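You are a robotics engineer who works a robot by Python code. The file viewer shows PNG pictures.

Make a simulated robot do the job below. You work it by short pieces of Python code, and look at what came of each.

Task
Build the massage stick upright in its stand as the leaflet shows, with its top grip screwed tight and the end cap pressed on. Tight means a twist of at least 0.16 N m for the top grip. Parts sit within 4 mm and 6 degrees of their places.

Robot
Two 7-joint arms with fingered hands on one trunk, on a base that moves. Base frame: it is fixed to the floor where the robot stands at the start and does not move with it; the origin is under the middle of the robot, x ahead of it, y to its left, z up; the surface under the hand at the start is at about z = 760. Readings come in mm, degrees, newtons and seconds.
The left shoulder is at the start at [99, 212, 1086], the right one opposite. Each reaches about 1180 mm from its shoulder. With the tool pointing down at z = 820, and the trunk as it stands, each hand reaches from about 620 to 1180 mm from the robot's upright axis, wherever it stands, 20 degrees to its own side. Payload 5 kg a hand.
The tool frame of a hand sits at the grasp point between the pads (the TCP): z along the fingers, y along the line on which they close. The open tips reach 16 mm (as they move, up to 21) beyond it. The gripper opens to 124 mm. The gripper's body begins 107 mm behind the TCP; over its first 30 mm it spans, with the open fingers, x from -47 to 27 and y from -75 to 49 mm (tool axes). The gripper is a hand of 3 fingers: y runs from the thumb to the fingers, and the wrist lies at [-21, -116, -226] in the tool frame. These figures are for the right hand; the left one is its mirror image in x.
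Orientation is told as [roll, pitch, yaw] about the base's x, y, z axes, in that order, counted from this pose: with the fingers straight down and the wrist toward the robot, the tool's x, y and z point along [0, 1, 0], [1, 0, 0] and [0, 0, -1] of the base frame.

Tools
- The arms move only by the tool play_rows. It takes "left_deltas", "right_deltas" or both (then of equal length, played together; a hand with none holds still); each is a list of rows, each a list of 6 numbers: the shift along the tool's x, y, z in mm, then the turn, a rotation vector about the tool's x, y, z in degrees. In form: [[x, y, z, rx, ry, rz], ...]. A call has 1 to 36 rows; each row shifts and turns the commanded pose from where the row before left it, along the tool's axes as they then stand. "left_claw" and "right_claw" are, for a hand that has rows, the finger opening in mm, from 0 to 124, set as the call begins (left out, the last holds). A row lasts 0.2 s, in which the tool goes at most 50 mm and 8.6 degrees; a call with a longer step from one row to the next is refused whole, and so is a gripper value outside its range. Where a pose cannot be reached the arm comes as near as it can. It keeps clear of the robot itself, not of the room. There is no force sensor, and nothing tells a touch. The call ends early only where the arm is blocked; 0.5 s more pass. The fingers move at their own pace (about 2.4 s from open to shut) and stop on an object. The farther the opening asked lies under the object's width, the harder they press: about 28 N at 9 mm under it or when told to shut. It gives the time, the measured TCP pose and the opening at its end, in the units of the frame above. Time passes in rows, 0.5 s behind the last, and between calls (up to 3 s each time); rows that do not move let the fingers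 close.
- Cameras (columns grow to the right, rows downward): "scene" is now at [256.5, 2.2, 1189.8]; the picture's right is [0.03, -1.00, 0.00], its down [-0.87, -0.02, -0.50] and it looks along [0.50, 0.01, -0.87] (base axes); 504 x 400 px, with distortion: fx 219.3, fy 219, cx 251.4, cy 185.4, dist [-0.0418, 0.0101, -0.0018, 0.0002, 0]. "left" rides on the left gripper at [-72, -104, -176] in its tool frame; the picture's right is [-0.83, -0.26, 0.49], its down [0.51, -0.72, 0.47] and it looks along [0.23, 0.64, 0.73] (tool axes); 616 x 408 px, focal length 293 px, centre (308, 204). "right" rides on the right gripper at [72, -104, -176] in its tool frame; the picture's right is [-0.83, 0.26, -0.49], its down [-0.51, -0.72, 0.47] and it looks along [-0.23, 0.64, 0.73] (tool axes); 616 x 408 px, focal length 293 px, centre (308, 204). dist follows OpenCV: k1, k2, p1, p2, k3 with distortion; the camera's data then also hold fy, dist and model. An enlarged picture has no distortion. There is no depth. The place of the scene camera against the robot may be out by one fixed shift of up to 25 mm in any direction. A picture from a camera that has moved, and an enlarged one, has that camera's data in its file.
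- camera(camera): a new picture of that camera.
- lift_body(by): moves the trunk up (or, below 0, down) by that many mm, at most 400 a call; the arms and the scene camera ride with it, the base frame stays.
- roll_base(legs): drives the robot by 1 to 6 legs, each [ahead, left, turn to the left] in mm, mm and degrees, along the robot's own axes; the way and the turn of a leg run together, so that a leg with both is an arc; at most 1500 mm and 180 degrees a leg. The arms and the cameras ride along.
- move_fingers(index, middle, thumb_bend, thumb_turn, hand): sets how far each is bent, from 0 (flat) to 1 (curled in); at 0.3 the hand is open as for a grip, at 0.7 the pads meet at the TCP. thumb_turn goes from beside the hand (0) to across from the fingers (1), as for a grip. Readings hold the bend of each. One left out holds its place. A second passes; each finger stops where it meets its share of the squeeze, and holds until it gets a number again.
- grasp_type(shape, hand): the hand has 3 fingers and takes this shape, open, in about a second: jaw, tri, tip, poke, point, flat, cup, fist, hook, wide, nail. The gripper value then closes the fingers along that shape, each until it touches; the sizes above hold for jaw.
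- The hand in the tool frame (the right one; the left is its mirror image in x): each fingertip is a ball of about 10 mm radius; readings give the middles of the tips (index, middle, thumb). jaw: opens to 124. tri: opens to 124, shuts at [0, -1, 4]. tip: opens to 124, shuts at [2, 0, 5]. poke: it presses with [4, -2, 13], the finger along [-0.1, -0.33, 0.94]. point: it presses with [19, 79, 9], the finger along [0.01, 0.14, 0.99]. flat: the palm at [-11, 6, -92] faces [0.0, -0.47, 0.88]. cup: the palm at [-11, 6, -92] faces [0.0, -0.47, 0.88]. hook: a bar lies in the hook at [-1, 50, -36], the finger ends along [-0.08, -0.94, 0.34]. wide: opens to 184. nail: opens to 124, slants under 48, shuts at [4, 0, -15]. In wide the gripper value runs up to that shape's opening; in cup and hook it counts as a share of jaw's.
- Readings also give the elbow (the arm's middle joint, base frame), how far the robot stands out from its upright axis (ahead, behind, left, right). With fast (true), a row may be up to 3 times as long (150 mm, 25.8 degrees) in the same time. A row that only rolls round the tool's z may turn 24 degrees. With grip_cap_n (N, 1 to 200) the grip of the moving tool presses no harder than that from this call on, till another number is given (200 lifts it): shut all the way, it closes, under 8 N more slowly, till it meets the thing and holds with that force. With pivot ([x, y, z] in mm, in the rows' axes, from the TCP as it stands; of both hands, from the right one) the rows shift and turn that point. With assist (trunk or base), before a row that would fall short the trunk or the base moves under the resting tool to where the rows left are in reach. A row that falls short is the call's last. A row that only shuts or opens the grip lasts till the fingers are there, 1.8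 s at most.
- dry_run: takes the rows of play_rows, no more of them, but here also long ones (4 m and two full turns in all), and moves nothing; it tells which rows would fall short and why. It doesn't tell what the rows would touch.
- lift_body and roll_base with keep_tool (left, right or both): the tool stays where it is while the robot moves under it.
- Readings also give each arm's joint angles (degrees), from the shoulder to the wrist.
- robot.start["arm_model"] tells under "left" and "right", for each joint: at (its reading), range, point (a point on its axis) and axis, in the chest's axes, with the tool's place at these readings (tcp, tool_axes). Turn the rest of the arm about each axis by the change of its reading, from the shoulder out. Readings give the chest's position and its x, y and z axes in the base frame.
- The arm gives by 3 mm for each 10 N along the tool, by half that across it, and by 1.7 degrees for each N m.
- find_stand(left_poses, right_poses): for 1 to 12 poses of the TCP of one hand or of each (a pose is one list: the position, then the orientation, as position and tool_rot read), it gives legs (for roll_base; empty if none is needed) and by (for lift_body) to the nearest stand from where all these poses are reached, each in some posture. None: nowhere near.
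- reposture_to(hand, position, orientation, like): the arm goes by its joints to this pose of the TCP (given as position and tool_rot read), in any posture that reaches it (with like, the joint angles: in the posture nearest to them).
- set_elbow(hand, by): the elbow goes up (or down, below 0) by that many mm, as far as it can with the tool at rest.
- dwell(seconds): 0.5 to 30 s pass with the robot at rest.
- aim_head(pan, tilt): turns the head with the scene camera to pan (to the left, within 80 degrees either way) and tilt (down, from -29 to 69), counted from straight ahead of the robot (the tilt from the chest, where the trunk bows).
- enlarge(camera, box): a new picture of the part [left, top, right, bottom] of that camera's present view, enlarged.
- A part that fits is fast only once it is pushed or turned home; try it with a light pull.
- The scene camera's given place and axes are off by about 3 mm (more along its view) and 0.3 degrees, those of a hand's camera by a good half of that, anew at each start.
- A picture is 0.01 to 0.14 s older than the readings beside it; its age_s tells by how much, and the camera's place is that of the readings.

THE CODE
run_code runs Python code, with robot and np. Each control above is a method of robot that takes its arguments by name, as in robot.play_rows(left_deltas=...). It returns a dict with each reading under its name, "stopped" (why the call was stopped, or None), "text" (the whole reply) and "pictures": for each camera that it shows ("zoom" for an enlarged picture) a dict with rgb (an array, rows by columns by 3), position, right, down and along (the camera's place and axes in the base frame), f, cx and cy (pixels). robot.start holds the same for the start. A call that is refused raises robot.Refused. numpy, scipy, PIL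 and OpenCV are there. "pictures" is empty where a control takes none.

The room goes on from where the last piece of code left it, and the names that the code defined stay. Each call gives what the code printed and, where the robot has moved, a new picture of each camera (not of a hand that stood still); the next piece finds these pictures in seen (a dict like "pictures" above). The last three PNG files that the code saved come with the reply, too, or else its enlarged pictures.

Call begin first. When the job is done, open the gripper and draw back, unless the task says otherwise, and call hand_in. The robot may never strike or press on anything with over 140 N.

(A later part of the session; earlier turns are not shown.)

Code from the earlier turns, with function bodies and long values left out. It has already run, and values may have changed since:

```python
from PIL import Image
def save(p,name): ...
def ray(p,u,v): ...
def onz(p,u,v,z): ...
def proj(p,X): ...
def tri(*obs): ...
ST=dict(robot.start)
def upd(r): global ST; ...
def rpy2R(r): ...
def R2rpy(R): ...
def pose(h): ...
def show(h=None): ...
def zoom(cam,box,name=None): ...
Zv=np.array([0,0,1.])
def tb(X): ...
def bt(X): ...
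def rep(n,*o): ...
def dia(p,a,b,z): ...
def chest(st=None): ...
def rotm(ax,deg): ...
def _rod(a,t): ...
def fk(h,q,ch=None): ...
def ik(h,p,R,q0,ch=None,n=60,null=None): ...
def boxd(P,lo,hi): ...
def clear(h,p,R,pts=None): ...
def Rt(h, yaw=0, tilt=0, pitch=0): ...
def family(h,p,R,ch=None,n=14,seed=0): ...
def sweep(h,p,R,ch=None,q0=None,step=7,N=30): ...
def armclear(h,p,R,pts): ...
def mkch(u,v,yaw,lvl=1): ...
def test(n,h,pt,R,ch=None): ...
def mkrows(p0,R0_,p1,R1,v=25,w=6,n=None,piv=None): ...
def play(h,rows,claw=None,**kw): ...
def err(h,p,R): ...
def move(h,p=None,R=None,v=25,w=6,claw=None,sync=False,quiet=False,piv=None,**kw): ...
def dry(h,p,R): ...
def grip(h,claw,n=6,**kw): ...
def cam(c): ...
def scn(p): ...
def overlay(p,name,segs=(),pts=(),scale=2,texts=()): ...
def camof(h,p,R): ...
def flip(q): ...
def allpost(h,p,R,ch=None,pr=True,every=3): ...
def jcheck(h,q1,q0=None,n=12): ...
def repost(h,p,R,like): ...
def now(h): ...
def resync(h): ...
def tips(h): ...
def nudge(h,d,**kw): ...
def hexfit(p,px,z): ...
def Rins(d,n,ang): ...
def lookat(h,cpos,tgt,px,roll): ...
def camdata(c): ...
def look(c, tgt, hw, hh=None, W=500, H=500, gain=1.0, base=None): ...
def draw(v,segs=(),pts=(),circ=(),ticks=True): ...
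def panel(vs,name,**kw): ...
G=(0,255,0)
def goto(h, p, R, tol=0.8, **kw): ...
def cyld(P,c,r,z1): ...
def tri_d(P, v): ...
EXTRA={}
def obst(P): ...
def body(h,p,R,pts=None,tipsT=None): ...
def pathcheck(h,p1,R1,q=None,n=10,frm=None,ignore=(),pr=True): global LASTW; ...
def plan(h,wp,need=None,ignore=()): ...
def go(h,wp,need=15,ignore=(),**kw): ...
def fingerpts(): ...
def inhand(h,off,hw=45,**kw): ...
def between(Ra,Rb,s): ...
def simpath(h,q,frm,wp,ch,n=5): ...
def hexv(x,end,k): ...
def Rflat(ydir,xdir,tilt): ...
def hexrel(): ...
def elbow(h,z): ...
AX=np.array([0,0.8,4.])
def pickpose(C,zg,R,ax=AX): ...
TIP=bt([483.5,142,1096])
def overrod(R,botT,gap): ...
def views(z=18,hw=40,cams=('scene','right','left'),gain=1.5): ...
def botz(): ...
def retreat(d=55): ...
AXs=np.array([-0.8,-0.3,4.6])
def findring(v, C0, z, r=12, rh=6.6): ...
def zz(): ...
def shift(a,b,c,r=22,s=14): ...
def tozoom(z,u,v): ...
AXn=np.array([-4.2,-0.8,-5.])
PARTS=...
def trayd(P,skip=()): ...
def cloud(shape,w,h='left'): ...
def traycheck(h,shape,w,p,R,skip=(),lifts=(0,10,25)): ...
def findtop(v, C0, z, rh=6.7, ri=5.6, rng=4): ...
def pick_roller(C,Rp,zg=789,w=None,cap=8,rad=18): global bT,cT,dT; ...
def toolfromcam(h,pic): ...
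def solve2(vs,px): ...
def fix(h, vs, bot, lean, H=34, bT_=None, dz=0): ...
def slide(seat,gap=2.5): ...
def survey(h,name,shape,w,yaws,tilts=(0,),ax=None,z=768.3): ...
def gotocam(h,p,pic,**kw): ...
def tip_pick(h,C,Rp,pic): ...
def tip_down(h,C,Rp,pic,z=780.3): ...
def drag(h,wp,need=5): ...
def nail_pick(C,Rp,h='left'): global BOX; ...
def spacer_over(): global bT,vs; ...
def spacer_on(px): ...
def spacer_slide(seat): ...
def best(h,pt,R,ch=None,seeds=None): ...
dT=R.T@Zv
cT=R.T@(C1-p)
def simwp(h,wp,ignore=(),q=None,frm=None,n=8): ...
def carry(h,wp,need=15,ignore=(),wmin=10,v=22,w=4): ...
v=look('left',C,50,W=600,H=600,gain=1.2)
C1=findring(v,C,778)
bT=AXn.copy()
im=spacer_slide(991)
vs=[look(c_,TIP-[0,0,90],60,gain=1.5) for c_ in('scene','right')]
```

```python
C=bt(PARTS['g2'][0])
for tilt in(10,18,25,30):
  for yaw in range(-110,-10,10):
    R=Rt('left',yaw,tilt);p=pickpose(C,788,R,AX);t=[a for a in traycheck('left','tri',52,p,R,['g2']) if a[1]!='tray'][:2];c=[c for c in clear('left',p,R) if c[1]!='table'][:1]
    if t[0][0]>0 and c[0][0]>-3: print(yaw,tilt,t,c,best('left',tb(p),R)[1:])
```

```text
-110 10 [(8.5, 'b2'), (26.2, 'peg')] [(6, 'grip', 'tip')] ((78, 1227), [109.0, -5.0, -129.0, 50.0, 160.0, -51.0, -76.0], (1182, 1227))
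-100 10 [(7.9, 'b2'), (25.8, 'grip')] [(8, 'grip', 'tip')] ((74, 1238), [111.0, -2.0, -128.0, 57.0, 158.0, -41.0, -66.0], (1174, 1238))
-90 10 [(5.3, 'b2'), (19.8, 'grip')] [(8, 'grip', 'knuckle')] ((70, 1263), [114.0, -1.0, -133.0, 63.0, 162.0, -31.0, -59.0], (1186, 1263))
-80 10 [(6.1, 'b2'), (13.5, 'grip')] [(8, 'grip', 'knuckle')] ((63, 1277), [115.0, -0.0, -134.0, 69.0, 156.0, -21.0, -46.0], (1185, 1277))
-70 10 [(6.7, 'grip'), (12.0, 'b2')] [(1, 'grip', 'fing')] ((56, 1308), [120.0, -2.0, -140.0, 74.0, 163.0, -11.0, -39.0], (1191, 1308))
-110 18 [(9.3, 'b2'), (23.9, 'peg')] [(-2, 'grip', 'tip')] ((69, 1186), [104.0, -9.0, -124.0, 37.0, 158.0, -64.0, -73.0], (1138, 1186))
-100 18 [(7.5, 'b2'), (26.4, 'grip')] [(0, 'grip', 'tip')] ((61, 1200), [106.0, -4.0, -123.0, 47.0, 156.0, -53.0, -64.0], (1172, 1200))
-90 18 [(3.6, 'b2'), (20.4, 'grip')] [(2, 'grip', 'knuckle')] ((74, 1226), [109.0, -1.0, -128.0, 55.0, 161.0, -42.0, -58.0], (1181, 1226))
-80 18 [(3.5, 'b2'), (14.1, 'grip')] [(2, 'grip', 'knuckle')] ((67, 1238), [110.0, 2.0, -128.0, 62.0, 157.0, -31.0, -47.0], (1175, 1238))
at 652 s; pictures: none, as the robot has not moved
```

```python
for tilt in(0,5,10):
  for yaw in(-100,-90,-85,-80,-75):
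    R=Rt('left',yaw,tilt);p=pickpose(C,788,R,AX);t=[a for a in traycheck('left','tri',52,p,R,['g2']) if a[1]!='tray'][:2];c=[c for c in clear('left',p,R) if c[1]!='table'][:3]
    print(yaw,tilt,t,c,best('left',tb(p),R)[1:])
```

```text
-100 0 [(8.4, 'b2'), (25.4, 'grip')] [(18, 'grip', 'tip'), (47, 'leaf', 'cam'), (93, 'fin', 'tip')] ((66, 1277), [115.0, -1.0, -133.0, 67.0, 158.0, -27.0, -68.0], (1178, 1277))
-90 0 [(7.3, 'b2'), (19.4, 'grip')] [(19, 'grip', 'knuckle'), (28, 'leaf', 'cam'), (87, 'fin', 'cam')] ((59, 1301), [119.0, -2.0, -138.0, 72.0, 160.0, -17.0, -59.0], (1178, 1301))
-85 0 [(7.7, 'b2'), (16.5, 'grip')] [(18, 'grip', 'knuckle'), (20, 'leaf', 'cam'), (75, 'fin', 'cam')] ((56, 1310), [120.0, -3.0, -139.0, 74.0, 155.0, -13.0, -49.0], (1194, 1310))
-80 0 [(9.5, 'b2'), (13.0, 'grip')] [(12, 'leaf', 'cam'), (16, 'grip', 'fing'), (63, 'fin', 'cam')] ((53, 1325), [122.0, -4.0, -142.0, 76.0, 157.0, -8.0, -44.0], (1184, 1325))
-75 0 [(9.6, 'grip'), (12.2, 'b2')] [(4, 'leaf', 'cam'), (11, 'grip', 'fing'), (51, 'fin', 'cam')] ((51, 1341), [124.0, -7.0, -146.0, 77.0, 163.0, -4.0, -42.0], (1202, 1341))
-100 5 [(8.2, 'b2'), (25.5, 'grip')] [(12, 'grip', 'tip'), (58, 'leaf', 'cam'), (77, 'sill', 'wrist')] ((72, 1265), [114.0, -2.0, -133.0, 62.0, 162.0, -33.0, -70.0], (1185, 1265))
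-90 5 [(6.5, 'b2'), (19.5, 'grip')] [(13, 'grip', 'knuckle'), (40, 'leaf', 'cam'), (89, 'fin', 'tip')] ((65, 1278), [116.0, -1.0, -134.0, 68.0, 157.0, -24.0, -57.0], (1182, 1278))
-85 5 [(6.6, 'b2'), (16.6, 'grip')] [(12, 'grip', 'knuckle'), (31, 'leaf', 'cam'), (86, 'fin', 'tip')] ((62, 1295), [118.0, -2.0, -137.0, 70.0, 162.0, -19.0, -55.0], (1194, 1295))
-80 5 [(7.8, 'b2'), (13.2, 'grip')] [(11, 'grip', 'knuckle'), (23, 'leaf', 'cam'), (77, 'fin', 'cam')] ((58, 1302), [119.0, -2.0, -138.0, 72.0, 158.0, -15.0, -46.0], (1184, 1302))
-75 5 [(9.7, 'grip'), (10.3, 'b2')] [(8, 'grip', 'fing'), (15, 'leaf', 'cam'), (65, 'fin', 'cam')] ((55, 1318), [121.0, -4.0, -141.0, 74.0, 160.0, -10.0, -41.0], (1175, 1318))
-100 10 [(7.9, 'b2'), (25.8, 'grip')] [(8, 'grip', 'tip'), (59, 'sill', 'wrist'), (72, 'leaf', 'cam')] ((74, 1238), [111.0, -2.0, -128.0, 57.0, 158.0, -41.0, -66.0], (1174, 1238))
-90 10 [(5.3, 'b2'), (19.8, 'grip')] [(8, 'grip', 'knuckle'), (52, 'leaf', 'cam'), (73, 'sill', 'wrist')] ((70, 1263), [114.0, -1.0, -133.0, 63.0, 162.0, -31.0, -59.0], (1186, 1263))
-85 10 [(5.1, 'b2'), (16.9, 'grip')] [(8, 'grip', 'knuckle'), (43, 'leaf', 'cam'), (81, 'sill', 'wrist')] ((67, 1270), [115.0, -0.0, -133.0, 66.0, 159.0, -26.0, -53.0], (1174, 1270))
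-80 10 [(6.1, 'b2'), (13.5, 'grip')] [(8, 'grip', 'knuckle'), (35, 'leaf', 'cam'), (85, 'fin', 'tip')] ((63, 1277), [115.0, -0.0, -134.0, 69.0, 156.0, -21.0, -46.0], (1185, 1277))
-75 10 [(8.5, 'b2'), (10.1, 'grip')] [(6, 'grip', 'fing'), (27, 'leaf', 'cam'), (81, 'fin', 'cam')] ((59, 1294), [118.0, -1.0, -137.0, 71.0, 160.0, -16.0, -43.0], (1175, 1294))
at 652 s; pictures: none, as the robot has not moved
```

```python
go('left',[(bt([610,160,1020]),Rt('left',-65,15))],need=10,v=20)
upd(robot.grasp_type(shape='tri',hand='left'));grip('left',51,n=3,grip_cap_n=8);resync('left')
Rp=Rt('left',-88,3);C=bt(PARTS['g2'][0])
wp=[(bt([680,20,960]),Rt('left',-75,5)),(bt([680,-150,890]),Rp),(bt([655,-290,860]),Rp),(pickpose(C,786+45,Rp),Rp)]
print(simwp('left',wp))
carry('left',wp[:3],need=12,wmin=0)
elbow('left',1310);now('left')
carry('left',wp[3:],need=12,wmin=0,v=14)
v=look('left',C-[0,0,5],50,W=600,H=600,gain=1.4);L=cam('left');C1=findtop(v,C,802,rng=5);print(tb(C1))
Image.fromarray(draw(v,circ=[(C1,18,G),(C1,6.7,G)])).save('z1.png')
```

```text
path (44, 'stack', 'tip', 0.1)  q [ 127.   69. -113.  111.  120.  -48.  -24.] el [ 325.  605. 1316.]
left tab [ 612.5  160.  1022.2] err [2.5 0.4 2.2] [ 0.1 -0.2 -0.1] w 42.7 q [ 128.   69. -114.  111.  120.  -48.  -24.] el [ 327.  603. 1318.]
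left width 50.6 [0.53, 0.54, 0.54, 1.0] [[-12.6, 36.1, 4.7], [14.0, 35.2, 4.7], [0.2, -36.5, 4.3]]
(True, 32, (8, 'grip', 'tip'), [[122, 49, -114, 101, 114, -39, -26, 1317], [114, 29, -111, 88, 115, -37, -34, 1268], [112, 13, -112, 79, 112, -33, -26, 1251], [109, 8, -112, 74, 112, -32, -26, 1231]])
0 (85, 'rod', 'cam') q [ 121   48 -114  101  114  -39  -27] elz 1320.3 w 50.6
1 (65, 'leaf', 'cam') q [ 113   29 -111   88  115  -37  -35] elz 1271.3 w 50.6
2 (12, 'grip', 'tip') q [ 111   13 -112   78  112  -34  -26] elz 1248.9 w 50.6
elbow [ 537.2  177.8 1312.1] [ 119.    9. -125.   78.  133.  -25.  -38.]
clear [(12, 'grip', 'tip'), (28, 'leaf', 'cam'), (83, 'table', 'tip')] elz 1312.1
Traceback (most recent call last):
  File "code163", line 9, in <module>
    carry('left',wp[3:],need=12,wmin=0,v=14)
    ~~~~~^^^^^^^^^^^^^^^^^^^^^^^^^^^^^^^^^^^
  File "code145", line 5, in carry
    if not ok or mc[0]<need or m6<8: raise RuntimeError(f'wp {i} {ok} {m6} {mc} {out}')
                                     ^^^^^^^^^^^^^^^^^^^^^^^^^^^^^^^^^^^^^^^^^^^^^^^^^^
RuntimeError: wp 0 True 24 (7, 'grip', 'tip') [[116, 4, -126, 74, 133, -24, -37, 1289]]
at 665 s; pictures: scene, left
```

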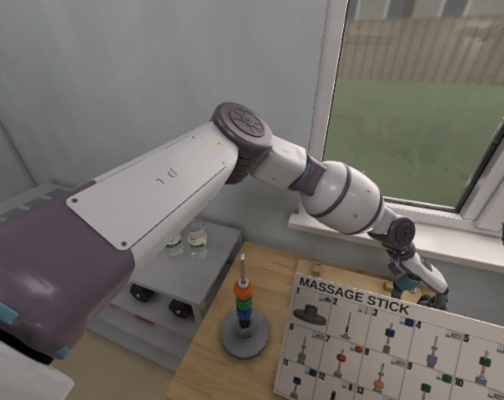

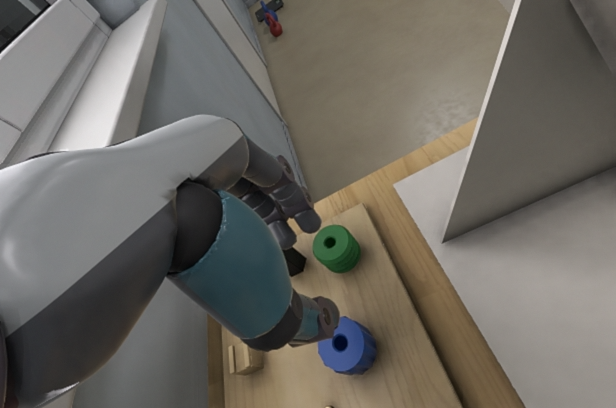

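```python
carry('left',[(bt([643,-295,860]),Rp),(bt([643,-331,850]),Rp),(pickpose(C,786+45,Rp),Rp)],need=9,wmin=0,v=12)
v=look('left',C-[0,0,5],50,W=600,H=600,gain=1.4);L=cam('left');C1=findtop(v,C,802,rng=5);print(tb(C1))
Image.fromarray(draw(v,circ=[(C1,18,G),(C1,6.7,G)])).save('z1.png')
```

```text
0 (13, 'grip', 'tip') q [ 119    8 -126   80  131  -24  -34] elz 1315.1 w 50.6
1 (12, 'leaf', 'cam') q [ 115    6 -120   76  122  -28  -29] elz 1279.5 w 50.6
2 (12, 'leaf', 'cam') q [ 113    6 -119   74  122  -28  -30] elz 1263.1 w 50.6
[ 648.4 -336.   802. ]
at 668 s; pictures: scene, left, z1.png
```

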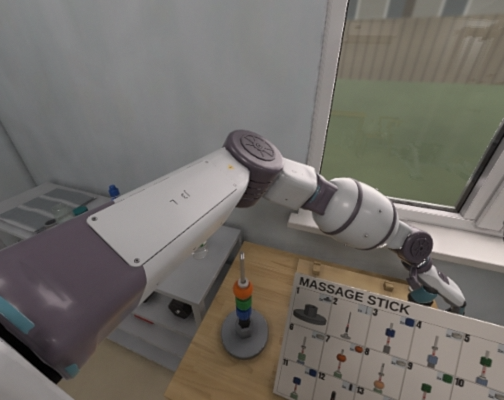

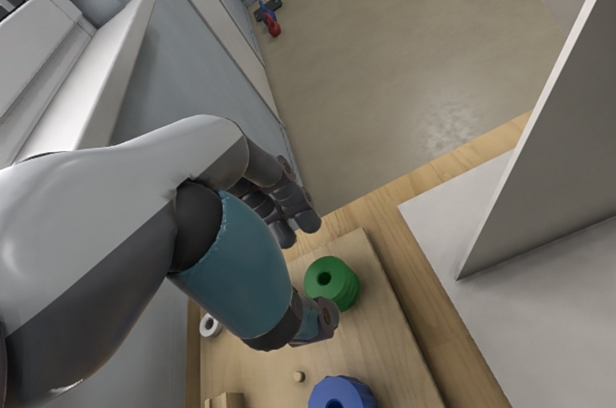

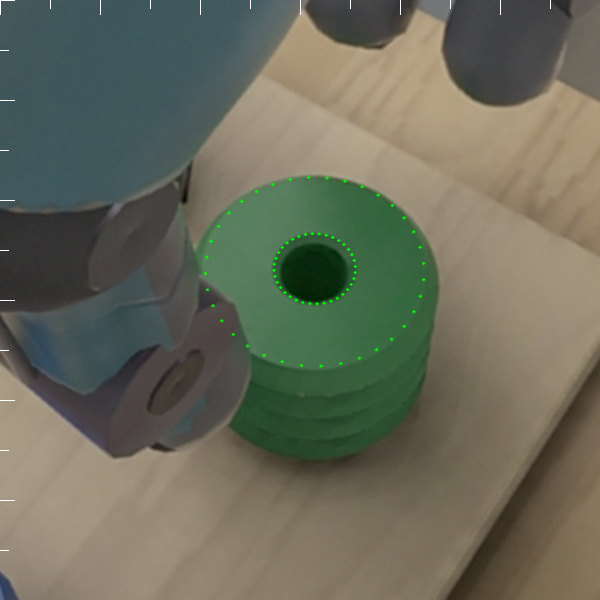

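```python
def pick_roller2(h,C,Rp,L,zg=786,cap=8,rad=18,ax=None,ztop=802,H=34):
    global cT,dT,bT
    ax=np.array([0,-0.5,4.]) if ax is None else ax
    gotocam(h,pickpose(C,zg+20,Rp,ax),L,v=9,quiet=True)
    v=look(h,C-[0,0,10],45,gain=1.4);L=cam(h);C=findtop(v,C,ztop);print(tb(C))
    gotocam(h,pickpose(C,zg,Rp,ax),L,v=6);print(tips(h)-tb(C));now(h)
    grip(h,0,n=2,grip_cap_n=cap);grip(h,None,n=2)
    v1=look(h,C-[0,0,10],40,gain=1.5);L=cam(h);C1=findtop(v1,C,ztop);i1=draw(v1,circ=[(C1,6.7,G),(C1,rad,G)])
    p,R=toolfromcam(h,L);cT=R.T@(C1-p);dT=R.T@Zv;bT=cT-dT*H;print(cT,bT)
    nudge(h,[0,0,20],v=7,quiet=True);upd(robot.dwell(seconds=2));print(ST[h+'_width'],ST[h+'_fingertips'])
    L=cam(h);p,R=toolfromcam(h,L);v2=look(h,p+R@cT-[0,0,10],40,gain=1.5);i2=draw(v2,circ=[(p+R@cT,6.7,G),(p+R@cT,rad,G)])
    Image.fromarray(np.hstack([i1,i2])).save('z1.png')
pick_roller2('left',C1,Rp,L,zg=785.5)
```

```text
[ 650. -337.  802.]
left tab [ 650.2 -336.8  788.9] err [-0.2 -0.6  0.7] [-0.   0.1 -0.1] w 50.6 q [ 108.    5. -119.   69.  122.  -28.  -34.] el [ 530.  139. 1221.]
[[ -9.9 -34.9 -17. ]
 [ 15.1 -34.5 -18.6]
 [ -1.   36.7 -17.4]]
clear [(12, 'table', 'tip'), (13, 'grip', 'knuckle'), (35, 'leaf', 'cam')] elz 1220.9
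left width 34.0 [0.59, 0.6, 0.58, 1.0] [[-11.9, 25.8, 5.3], [12.1, 25.1, 4.4], [-0.1, -27.5, 3.3]]
left width 33.6 [0.6, 0.61, 0.59, 1.0] [[-11.9, 25.8, 5.3], [12.1, 25.1, 4.4], [-0.1, -27.5, 3.3]]
[ -0.6   4.8 -12.3] [ 1.1  4.8 21.7]
32.3 [[-11.9, 25.8, 5.3], [12.1, 25.1, 4.4], [0.6, -27.9, 3.9]]
at 676 s; pictures: scene, left, z1.png
```

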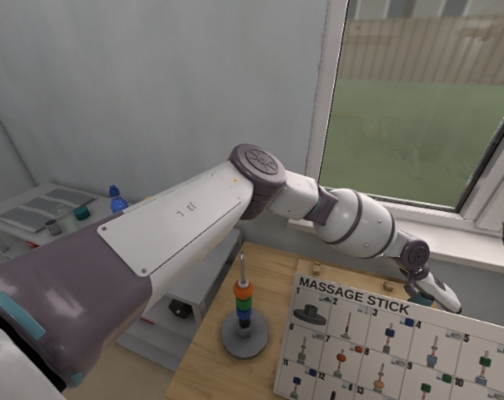

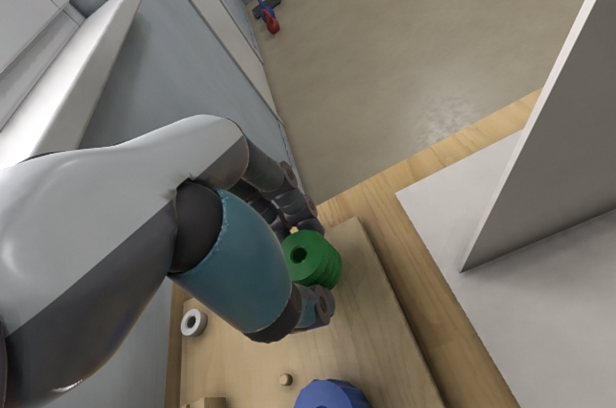

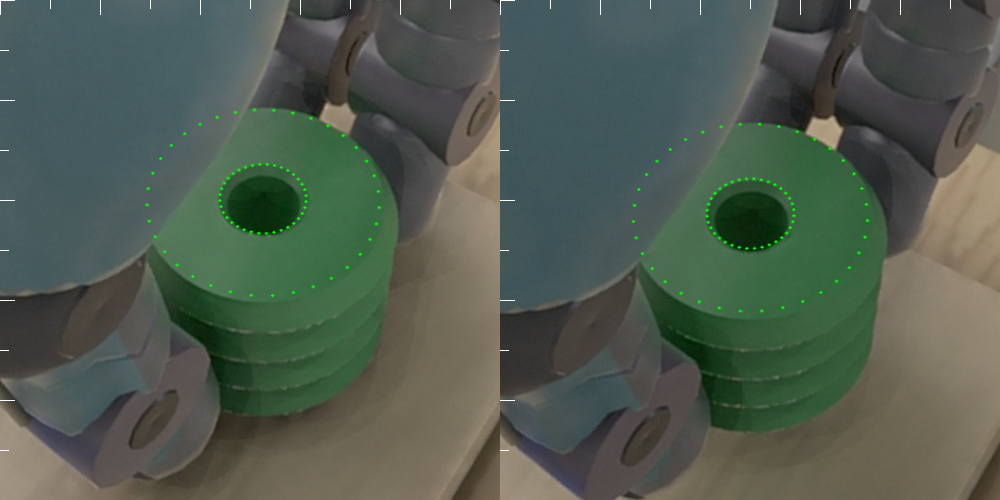

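```python
PARTS.pop('g2');bT=np.array([0.8,0.8,21.7])
Rr_=Rt('left',-70,3)
wp=[(bt([647,-335,845]),Rp),(bt([645,-280,865]),Rp),(bt([680,-150,890]),Rp),(bt([680,20,960]),Rt('left',-75,3)),(bt([610,130,1135]),Rr_),(overrod(Rr_,bT,18),Rr_)]
print(simwp('left',wp,[('rod','tip')]))
carry('left',wp,need=9,ignore=[('rod','tip')],wmin=28,v=24)
vs=views(25,45);panel(vs,'z1.png',segs=[(TIP-[0,0,50],TIP+[0,0,80],G)])
```

```text
(True, 27, (14, 'grip', 'tip'), [[113, 6, -119, 74, 121, -28, -29, 1268], [116, 12, -120, 82, 121, -27, -29, 1294], [117, 27, -118, 88, 122, -33, -38, 1301], [129, 46, -125, 102, 119, -32, -29, 1365], [151, 64, -127, 116, 119, -47, -21, 1413], [160, 76, -129, 134, 110, -51, -9, 1373]])
0 (14, 'grip', 'tip') q [ 114    6 -119   74  122  -28  -30] elz 1271.4 w 33.6
1 (15, 'grip', 'tip') q [ 117   12 -120   82  121  -27  -29] elz 1294.0 w 33.1
2 (27, 'leaf', 'cam') q [ 118   27 -118   88  123  -33  -38] elz 1303.1 w 33.1
3 (68, 'leaf', 'cam') q [ 129   46 -125  102  119  -31  -30] elz 1363.0 w 33.1
4 (85, 'rod', 'cam') q [ 147   65 -120  116  117  -50  -20] elz 1389.3 w 31.2
5 (114, 'leaf', 'tip') q [ 150   78 -117  134  109  -55   -8] elz 1341.9 w 31.6
at 686 s; pictures: scene, left, z1.png
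```

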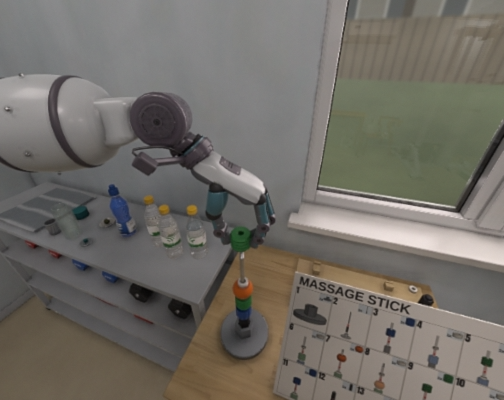

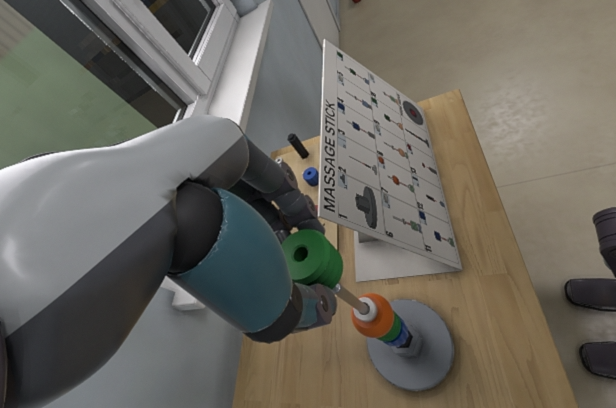

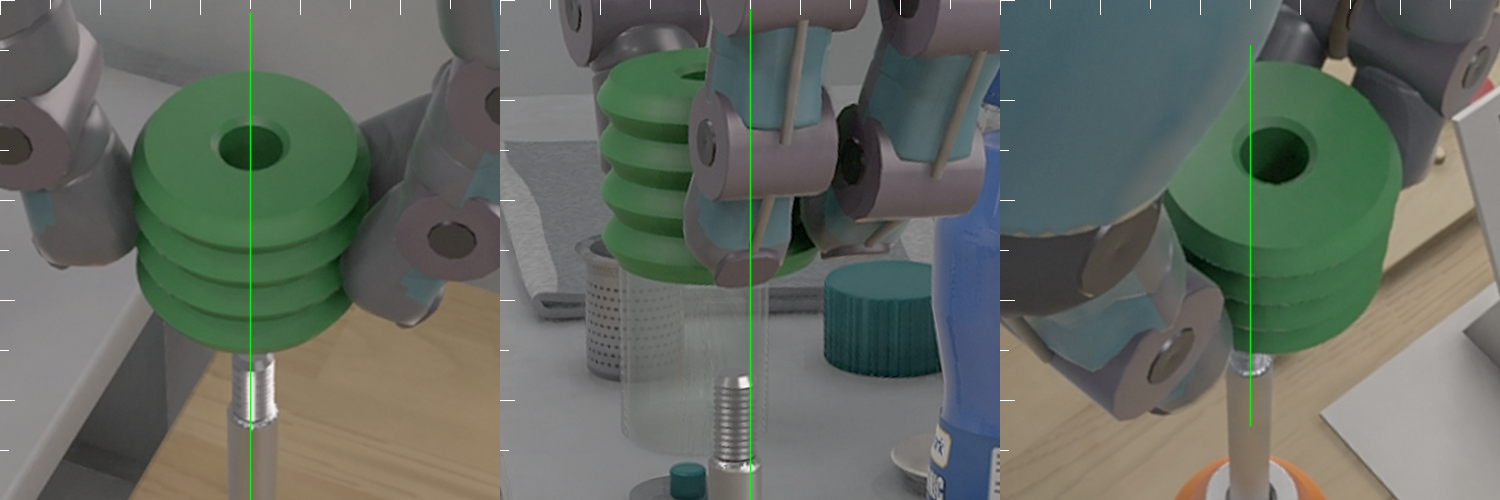

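```python
fix('left',vs[:2],[-2,-14],[0,-7],dz=-13)
vs=views(18,40);panel(vs,'z1.png',segs=[(TIP-[0,0,50],TIP+[0,0,80],G)])
```

```text
shift [2.7 0.7 0. ] turn 2.5
at 687 s; pictures: scene, left, z1.png
```

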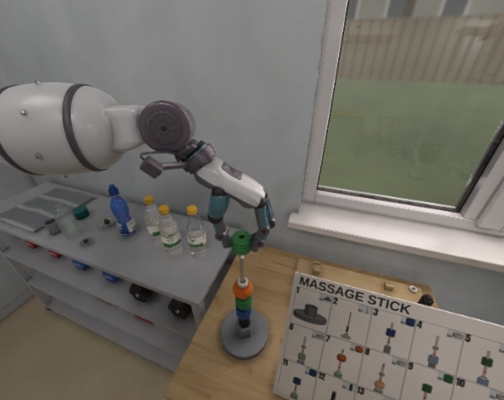

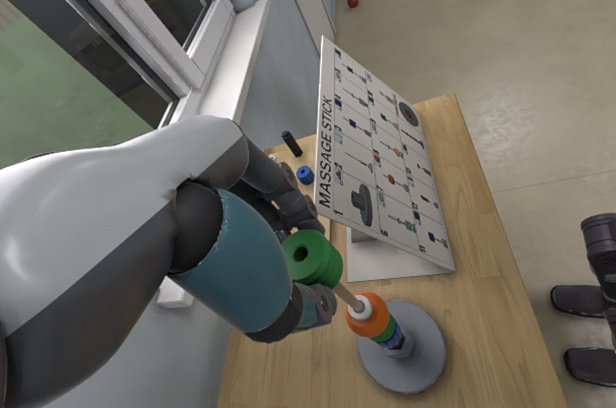

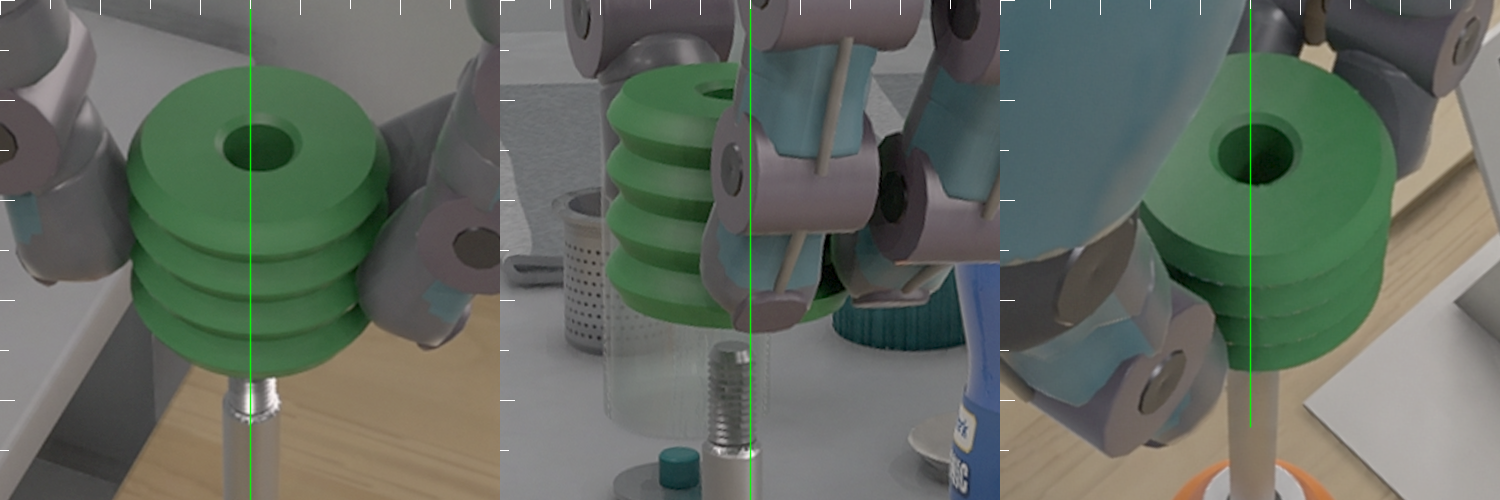

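```python
fix('left',vs[:2],[4,5],[0,0],dz=-3)
nudge('left',[0,0,-38],v=4);print(ST['left_width'])
vs=views(-15,40,cams=('scene','right'));panel(vs,'z1.png',segs=[(TIP-[0,0,50],TIP+[0,0,80],G)])
```

```text
shift [-0.8  0.4  0. ] turn 0.0
left tab [ 486.2  144.3 1082. ] err [-0.1 -0.   0.3] [-0.  -0.1 -0.2] w 31.7 q [ 143.   78. -119.  133.  106.  -50.  -10.] el [ 251.  644. 1327.]
31.7
at 690 s; pictures: scene, left, z1.png
```

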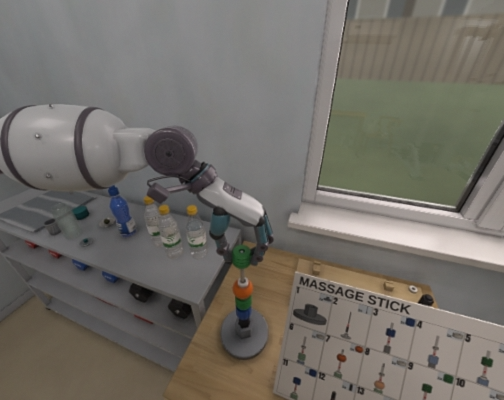

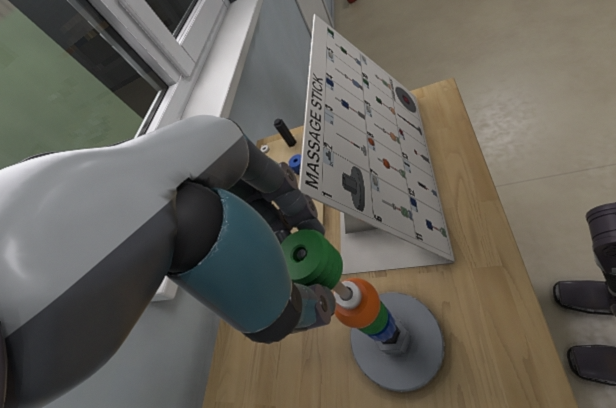

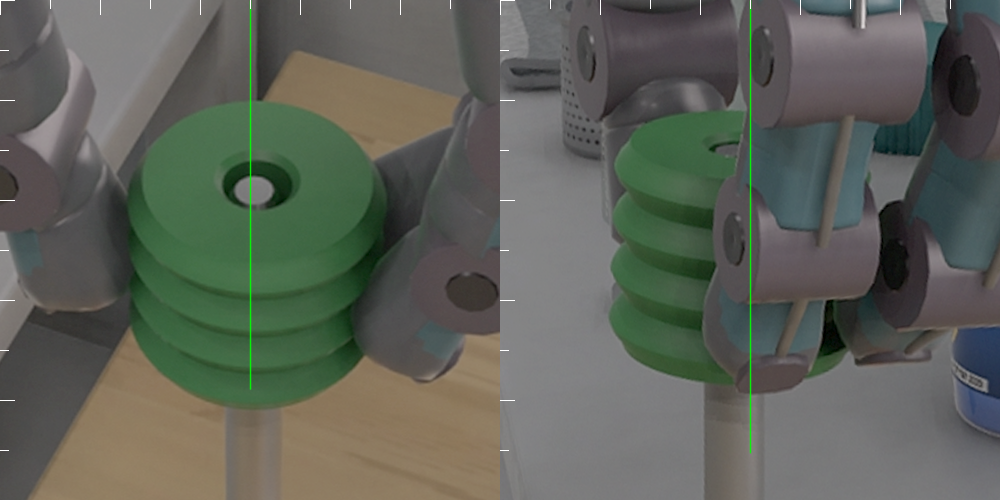

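```python
slide(1001,3);now('left')
vs=[look(c_,TIP-[0,0,80],40,gain=1.5) for c_ in('scene','right')]+[look('scene',TIP-[0,0,10],60,gain=1.5)];panel(vs,'z1.png')
```

```text
path (59, 'leaf', 'fing', 1.0)  q [ 138.   78. -122.  133.  101.  -45.  -11.] el [ 257.  640. 1318.]
left tab [ 487.1  144.7 1025. ] err [ 0.7  0.5 -0.7] [ 0.1 -0.1 -0.1] w 30.3 q [ 138.   77. -122.  133.  101.  -45.  -11.] el [ 259.  640. 1318.]
30.3
clear [(7, 'rod', 'tip'), (7, 'stack', 'tip'), (59, 'leaf', 'fing')] elz 1318.0
at 692 s; pictures: scene, left, z1.png
```

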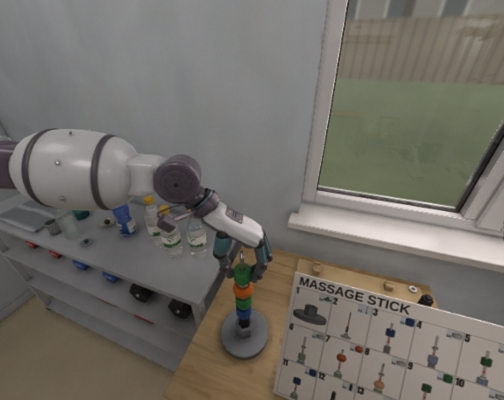

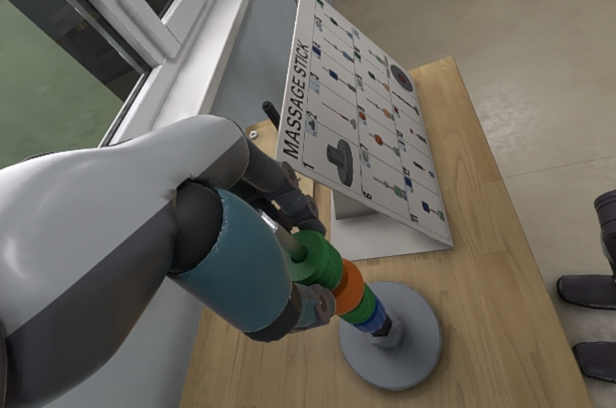

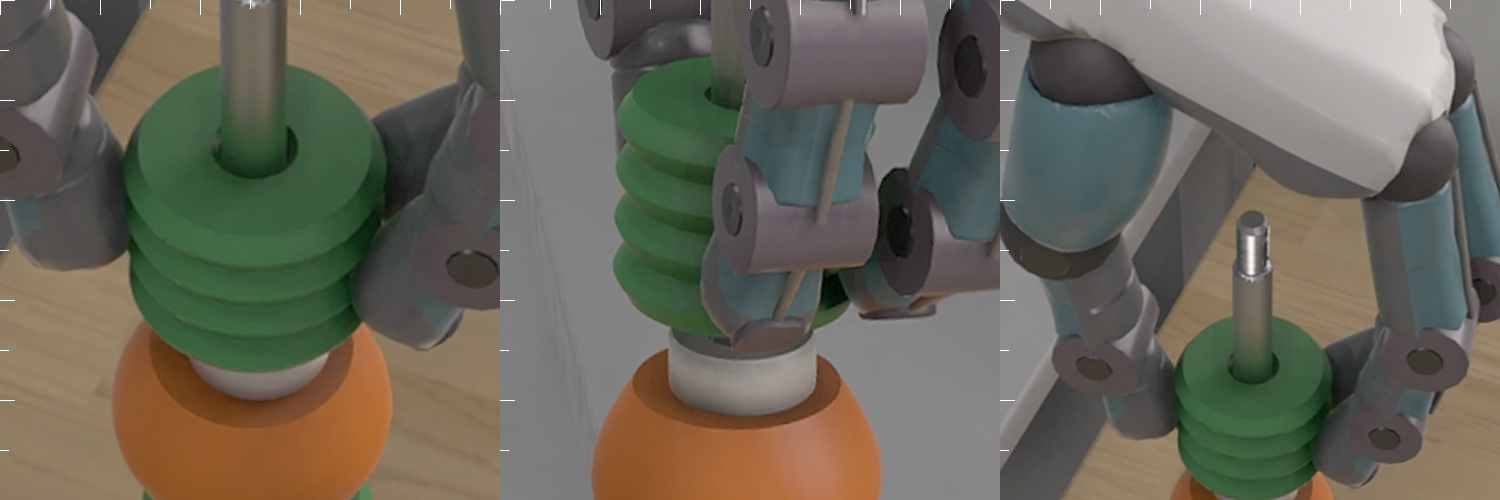

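```python
nudge('left',[0,0,-3.5],v=3,quiet=True)
grip('left',45,n=3);grip('left',64,n=3)
retreat(62);now('left')
EXTRA['stack']=((483,142),24,1035)
vs=[look(c_,TIP-[0,0,60],70,gain=1.5) for c_ in('scene','right')];panel(vs,'z1.png')
C=bt(PARTS['w4'][0])
for shape,w,ax,z in(('nail',35,AXn,768.3),('tip',33,AXs,780.3)):
  for tilt in(0,-5,-10,-15):
    for yaw in(-80,-70,-60,-50,-40,-30):
      R=Rt('left',yaw,tilt);p=pickpose(C,z,R,ax);t=[a for a in traycheck('left',shape,w,p,R,['w4','tray']) if a[1]!='tray'][:1];c=[c for c in clear('left',p,R) if c[1]!='table'][:2]
      if t[0][0]>0 and c[0][0]>0: print(shape,yaw,tilt,t,c,best('left',tb(p),R)[3:])
```

```text
left width 43.1 [0.55, 0.56, 0.57, 1.0] [[-12.3, 32.3, 5.1], [12.5, 31.8, 4.9], [-0.3, -33.0, 4.3]]
left width 60.2 [0.49, 0.49, 0.51, 1.0] [[-11.5, 41.9, 4.5], [12.0, 42.7, 4.8], [-0.3, -42.4, 4.5]]
clear [(50, 'rod', 'tip'), (50, 'stack', 'tip'), (79, 'leaf', 'tip')] elz 1329.0
nail -40 0 [(19.9, 'crad')] [(3, 'sill', 'hand'), (17, 'wall', 'fing')] ((1182, 1252),)
nail -30 0 [(12.9, 'grip')] [(6, 'sill', 'hand'), (14, 'wall', 'fing')] ((1165, 1259),)
nail -70 -5 [(4.8, 'crad')] [(3, 'sill', 'hand'), (37, 'grip', 'thumb')] ((1173, 1238),)
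nail -60 -5 [(7.5, 'crad')] [(5, 'sill', 'hand'), (30, 'grip', 'thumb')] ((1164, 1245),)
nail -50 -5 [(12.2, 'crad')] [(8, 'sill', 'hand'), (23, 'grip', 'thumb')] ((1181, 1249),)
nail -40 -5 [(21.4, 'crad')] [(10, 'sill', 'hand'), (17, 'grip', 'thumb')] ((1168, 1260),)
nail -30 -5 [(11.1, 'grip')] [(11, 'grip', 'thumb'), (12, 'sill', 'hand')] ((1169, 1261),)
nail -80 -10 [(5.8, 'crad')] [(11, 'sill', 'hand'), (37, 'grip', 'thumb')] ((1166, 1234),)
nail -70 -10 [(5.4, 'crad')] [(13, 'sill', 'hand'), (30, 'grip', 'thumb')] ((1177, 1246),)
nail -60 -10 [(8.3, 'crad')] [(15, 'sill', 'hand'), (23, 'grip', 'thumb')] ((1180, 1247),)
nail -50 -10 [(13.4, 'crad')] [(15, 'sill', 'knuckle'), (16, 'grip', 'thumb')] ((1170, 1261),)
nail -40 -10 [(17.2, 'grip')] [(10, 'grip', 'thumb'), (14, 'sill', 'knuckle')] ((1174, 1250),)
nail -30 -10 [(7.2, 'grip')] [(6, 'grip', 'thumb'), (14, 'sill', 'knuckle')] ((1192, 1246),)
nail -80 -15 [(5.6, 'crad')] [(22, 'sill', 'hand'), (30, 'grip', 'hand')] ((1171, 1250),)
nail -70 -15 [(5.9, 'crad')] [(22, 'sill', 'knuckle'), (23, 'grip', 'thumb')] ((1179, 1255),)
nail -60 -15 [(9.2, 'crad')] [(15, 'grip', 'thumb'), (19, 'sill', 'knuckle')] ((1170, 1249),)
nail -50 -15 [(14.8, 'crad')] [(9, 'grip', 'thumb'), (17, 'sill', 'knuckle')] ((1175, 1253),)
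nail -40 -15 [(12.3, 'grip')] [(4, 'grip', 'thumb'), (16, 'sill', 'knuckle')] ((1197, 1251),)
nail -30 -15 [(3.1, 'grip')] [(2, 'grip', 'thumb'), (15, 'sill', 'knuckle')] ((1229, 1244),)
tip -80 -5 [(20.2, 'crad')] [(2, 'sill', 'knuckle'), (43, 'grip', 'thumb')] ((1169, 1234),)
tip -80 -10 [(20.5, 'crad')] [(10, 'sill', 'knuckle'), (35, 'grip', 'thumb')] ((1169, 1258),)
tip -70 -10 [(20.0, 'crad')] [(6, 'sill', 'knuckle'), (28, 'grip', 'thumb')] ((1176, 1270),)
tip -60 -10 [(22.0, 'crad')] [(2, 'sill', 'knuckle'), (21, 'grip', 'thumb')] ((1174, 1269),)
tip -80 -15 [(20.6, 'crad')] [(18, 'sill', 'knuckle'), (28, 'grip', 'thumb')] ((1170, 1274),)
tip -70 -15 [(20.8, 'crad')] [(13, 'sill', 'knuckle'), (20, 'grip', 'thumb')] ((1173, 1279),)
tip -60 -15 [(23.2, 'crad')] [(9, 'sill', 'knuckle'), (13, 'grip', 'thumb')] ((1185, 1284),)
tip -50 -15 [(19.4, 'grip')] [(4, 'sill', 'knuckle'), (8, 'grip', 'thumb')] ((1166, 1272),)
tip -40 -15 [(11.7, 'grip')] [(1, 'sill', 'knuckle'), (5, 'grip', 'thumb')] ((1190, 1270),)
at 697 s; pictures: scene, left, z1.png
```

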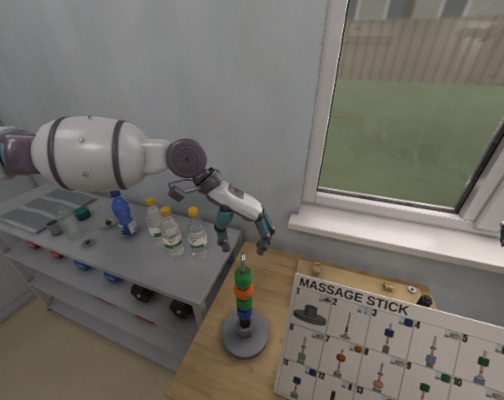

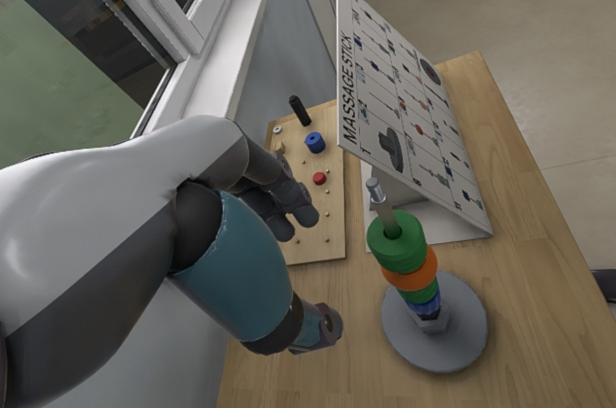

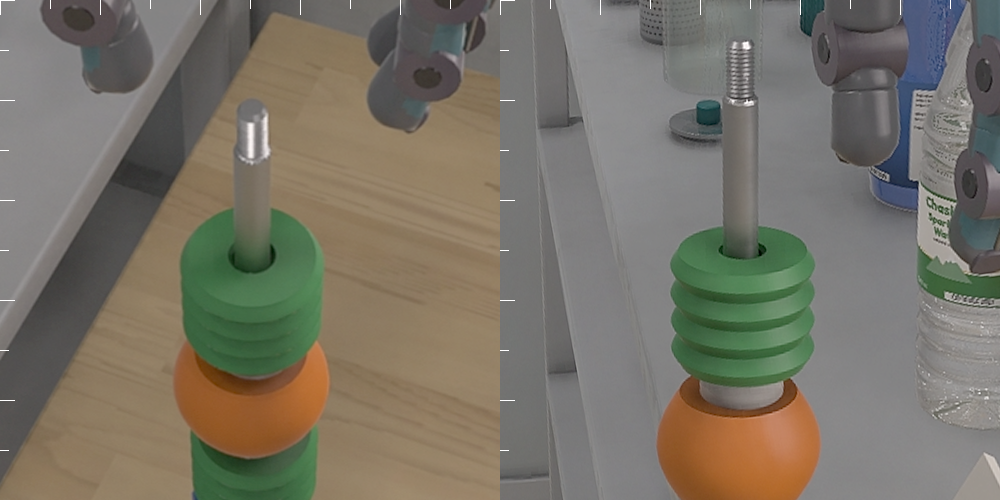

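```python
go('left',[(bt([610,160,1040]),Rt('left',-65,5))],need=10,v=20)
upd(robot.grasp_type(shape='nail',hand='left'));grip('left',35,n=4,grip_cap_n=5);resync('left')
Rp=Rt('left',-66,-11);C=bt(PARTS['w4'][0]);pg=pickpose(C,768.3,Rp,AXn)
wp=[(bt([680,20,960]),Rt('left',-66,0)),(bt([730,-150,880]),Rt('left',-66,-8)),(bt([760,-280,840]),Rp),(bt([772,-348,820]),Rp),(pg+bt([-3,0,28]),Rp),(pg,Rp)]
q=None;frm=None
for w_ in wp:
    r=simwp('left',[w_],q=q,frm=frm);print(r,traycheck('left','nail',35,w_[0],w_[1],['w4'],lifts=(0,))[:2]);q=r[3][0][:7];frm=w_
```

```text
path (40, 'stack', 'tip', 0.1)  q [ 134.   70. -118.  116.  108.  -45.  -18.] el [ 310.  610. 1342.]
left tab [ 611.   159.7 1038.7] err [ 1.  -0.1 -1.3] [-0.2  0.2 -0.2] w 60.5 q [ 133.   70. -118.  116.  109.  -45.  -18.] el [ 311.  613. 1342.]
left width 35.3 [0.7, 0.93, 0.5, 1.0] [[-4.3, 26.9, -14.7], [13.4, -4.6, -56.6], [-3.0, -27.7, -17.7]]
(True, 31, (63, 'rod', 'cam'), [[126, 48, -120, 107, 95, -31, -4, 1348]]) [(99, 'b2'), (99, 'cap')]
(True, 27, (34, 'leaf', 'cam'), [[118, 25, -121, 92, 71, -27, 22, 1313]]) [(99, 'b2'), (99, 'cap')]
(True, 27, (15, 'sill', 'fing'), [[112, 9, -119, 74, 72, -28, 22, 1268]]) [(42.2, 'grip'), (47.1, 'crad')]
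(True, 28, (13, 'sill', 'knuckle'), [[108, 0, -118, 61, 78, -28, 14, 1235]]) [(30.9, 'grip'), (38.0, 'crad')]
(True, 27, (0, 'sill', 'knuckle'), [[105, -1, -117, 55, 82, -27, 8, 1207]]) [(14.4, 'crad'), (28.2, 'tray')]
(True, 26, (1, 'sill', 'knuckle'), [[102, -3, -117, 51, 83, -26, 5, 1185]]) [(0.2, 'tray'), (6.5, 'crad')]
at 702 s; pictures: scene, left
```

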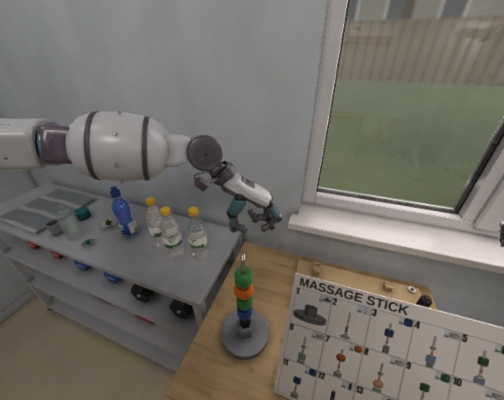

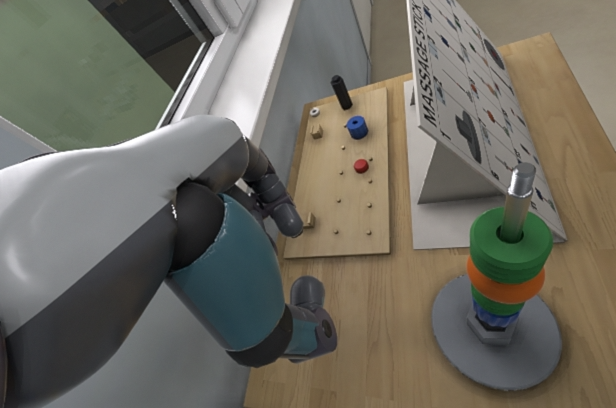

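```python
Rp=Rt('left',-68,-12);pg=pickpose(C,768.3,Rp,AXn);hx=Rp[:,0]*[1,1,0];hx/=np.linalg.norm(hx);print(tb(pg))
wp=[(bt([680,20,960]),Rt('left',-66,0)),(bt([725,-150,880]),Rt('left',-66,-8)),(bt([755,-280,840]),Rp),(pg-hx*24+[0,0,60],Rp),(pg-hx*22+[0,0,25],Rp),(pg-hx*10+[0,0,10],Rp),(pg+[0,0,4],Rp),(pg,Rp)]
q=None;frm=None
for w_ in wp:
    r=simwp('left',[w_],q=q,frm=frm);print(r,traycheck('left','nail',35,w_[0],w_[1],[],lifts=(0,))[:3]);q=r[3][0][:7];frm=w_
```

```text
[ 789.4 -351.3  764.3]
(True, 31, (63, 'rod', 'cam'), [[126, 48, -120, 107, 95, -31, -4, 1348]]) [(99, 'b2'), (99, 'cap'), (99, 'crad')]
(True, 27, (29, 'leaf', 'cam'), [[118, 26, -121, 93, 70, -27, 23, 1313]]) [(99, 'b2'), (99, 'cap'), (99, 'crad')]
(True, 27, (22, 'sill', 'fing'), [[113, 9, -120, 75, 71, -27, 21, 1270]]) [(35.3, 'grip'), (48.1, 'crad'), (57.5, 'b2')]
(True, 27, (20, 'sill', 'fing'), [[109, -1, -118, 61, 79, -28, 13, 1238]]) [(20.6, 'grip'), (46.8, 'crad'), (55.8, 'w4')]
(True, 26, (11, 'grip', 'thumb'), [[106, -2, -119, 57, 79, -26, 11, 1213]]) [(19.1, 'crad'), (19.6, 'grip'), (25.4, 'w4')]
(True, 25, (11, 'grip', 'thumb'), [[104, -2, -118, 54, 82, -25, 6, 1198]]) [(9.8, 'crad'), (10.2, 'tray'), (10.6, 'w4')]
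(True, 25, (11, 'table', 'tip'), [[103, -3, -117, 51, 84, -25, 2, 1189]]) [(4.2, 'tray'), (6.0, 'crad'), (6.4, 'w4')]
(True, 25, (7, 'table', 'tip'), [[102, -3, -117, 51, 84, -25, 2, 1186]]) [(0.2, 'tray'), (5.3, 'w4'), (6.0, 'crad')]
at 702 s; pictures: none, as the robot has not moved
```

```python
carry('left',wp[:3],need=12,wmin=0)
elbow('left',1295);now('left')
carry('left',wp[3:5],need=9,wmin=0,v=12)
elbow('left',1250);now('left')
v=look('left',C,45,W=600,H=600,gain=1.2);L=cam('left');C1=findring(v,C,778);print(tb(C1))
Image.fromarray(draw(v,circ=[(C1,12,G),(C1,6.6,G)])).save('z1.png')
```

```text
0 (63, 'rod', 'cam') q [ 127   48 -120  107   95  -32   -2] elz 1349.1 w 35.3
1 (29, 'leaf', 'cam') q [ 118   26 -120   93   70  -28   24] elz 1314.0 w 35.3
2 (22, 'sill', 'fing') q [ 111   10 -116   75   70  -30   19] elz 1254.3 w 35.3
elbow [ 536.6  165.4 1294.9] [ 116.    7. -126.   75.   73.  -23.   25.]
clear [(21, 'sill', 'fing'), (39, 'grip', 'fing'), (47, 'leaf', 'cam')] elz 1294.9
0 (20, 'sill', 'fing') q [ 108    0 -117   61   78  -29   13] elz 1235.6 w 35.3
1 (11, 'grip', 'thumb') q [ 105   -1 -116   58   77  -28   11] elz 1208.4 w 35.3
elbow [ 512.1   64.7 1250.9] [ 111.   -5. -131.   58.   88.  -19.   14.]
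clear [(11, 'grip', 'thumb'), (21, 'sill', 'knuckle'), (34, 'table', 'tip')] elz 1250.9
[ 788.2 -353.4  778. ]
at 714 s; pictures: scene, left, z1.png
```

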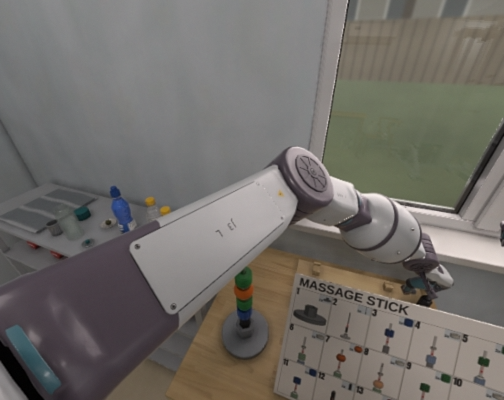

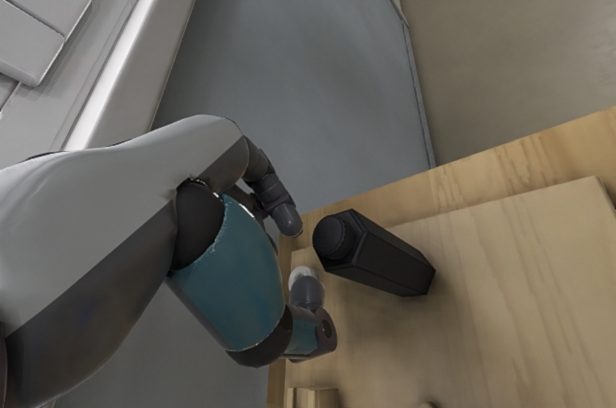

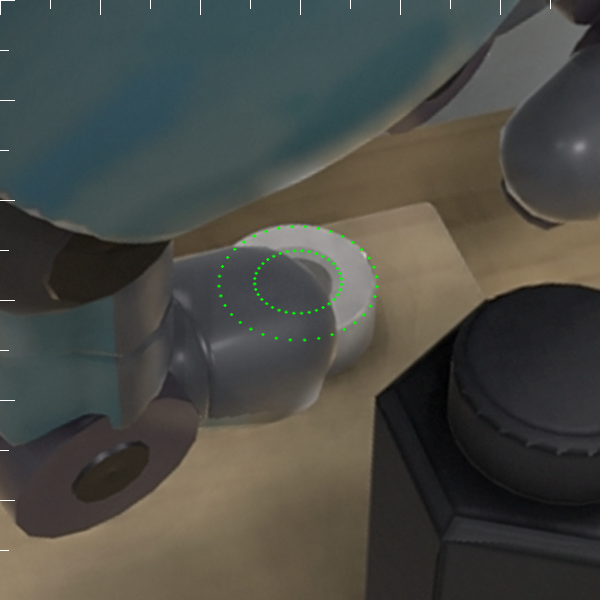

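```python
pg=pickpose(C1,768.3,Rp,AXn)
gotocam('left',pg-hx*8+[0,0,11],L,v=6);now('left')
v=look('left',C1,40,W=600,H=600,gain=1.2);L=cam('left');C2=findring(v,C1,778);print(tb(C2))
Image.fromarray(draw(v,circ=[(C2,12,G),(C2,6.6,G)])).save('z1.png')
```

```text
left tab [ 786.1 -356.4  776.3] err [ 1.4 -0.1  1.2] [-0.1 -0.1  0. ] w 35.3 q [ 105.   -4. -122.   53.   87.  -24.    5.] el [ 514.   72. 1211.]
clear [(11, 'sill', 'knuckle'), (19, 'table', 'tip'), (21, 'grip', 'thumb')] elz 1210.7
[ 788.3 -354.6  778. ]
at 716 s; pictures: scene, left, z1.png
```

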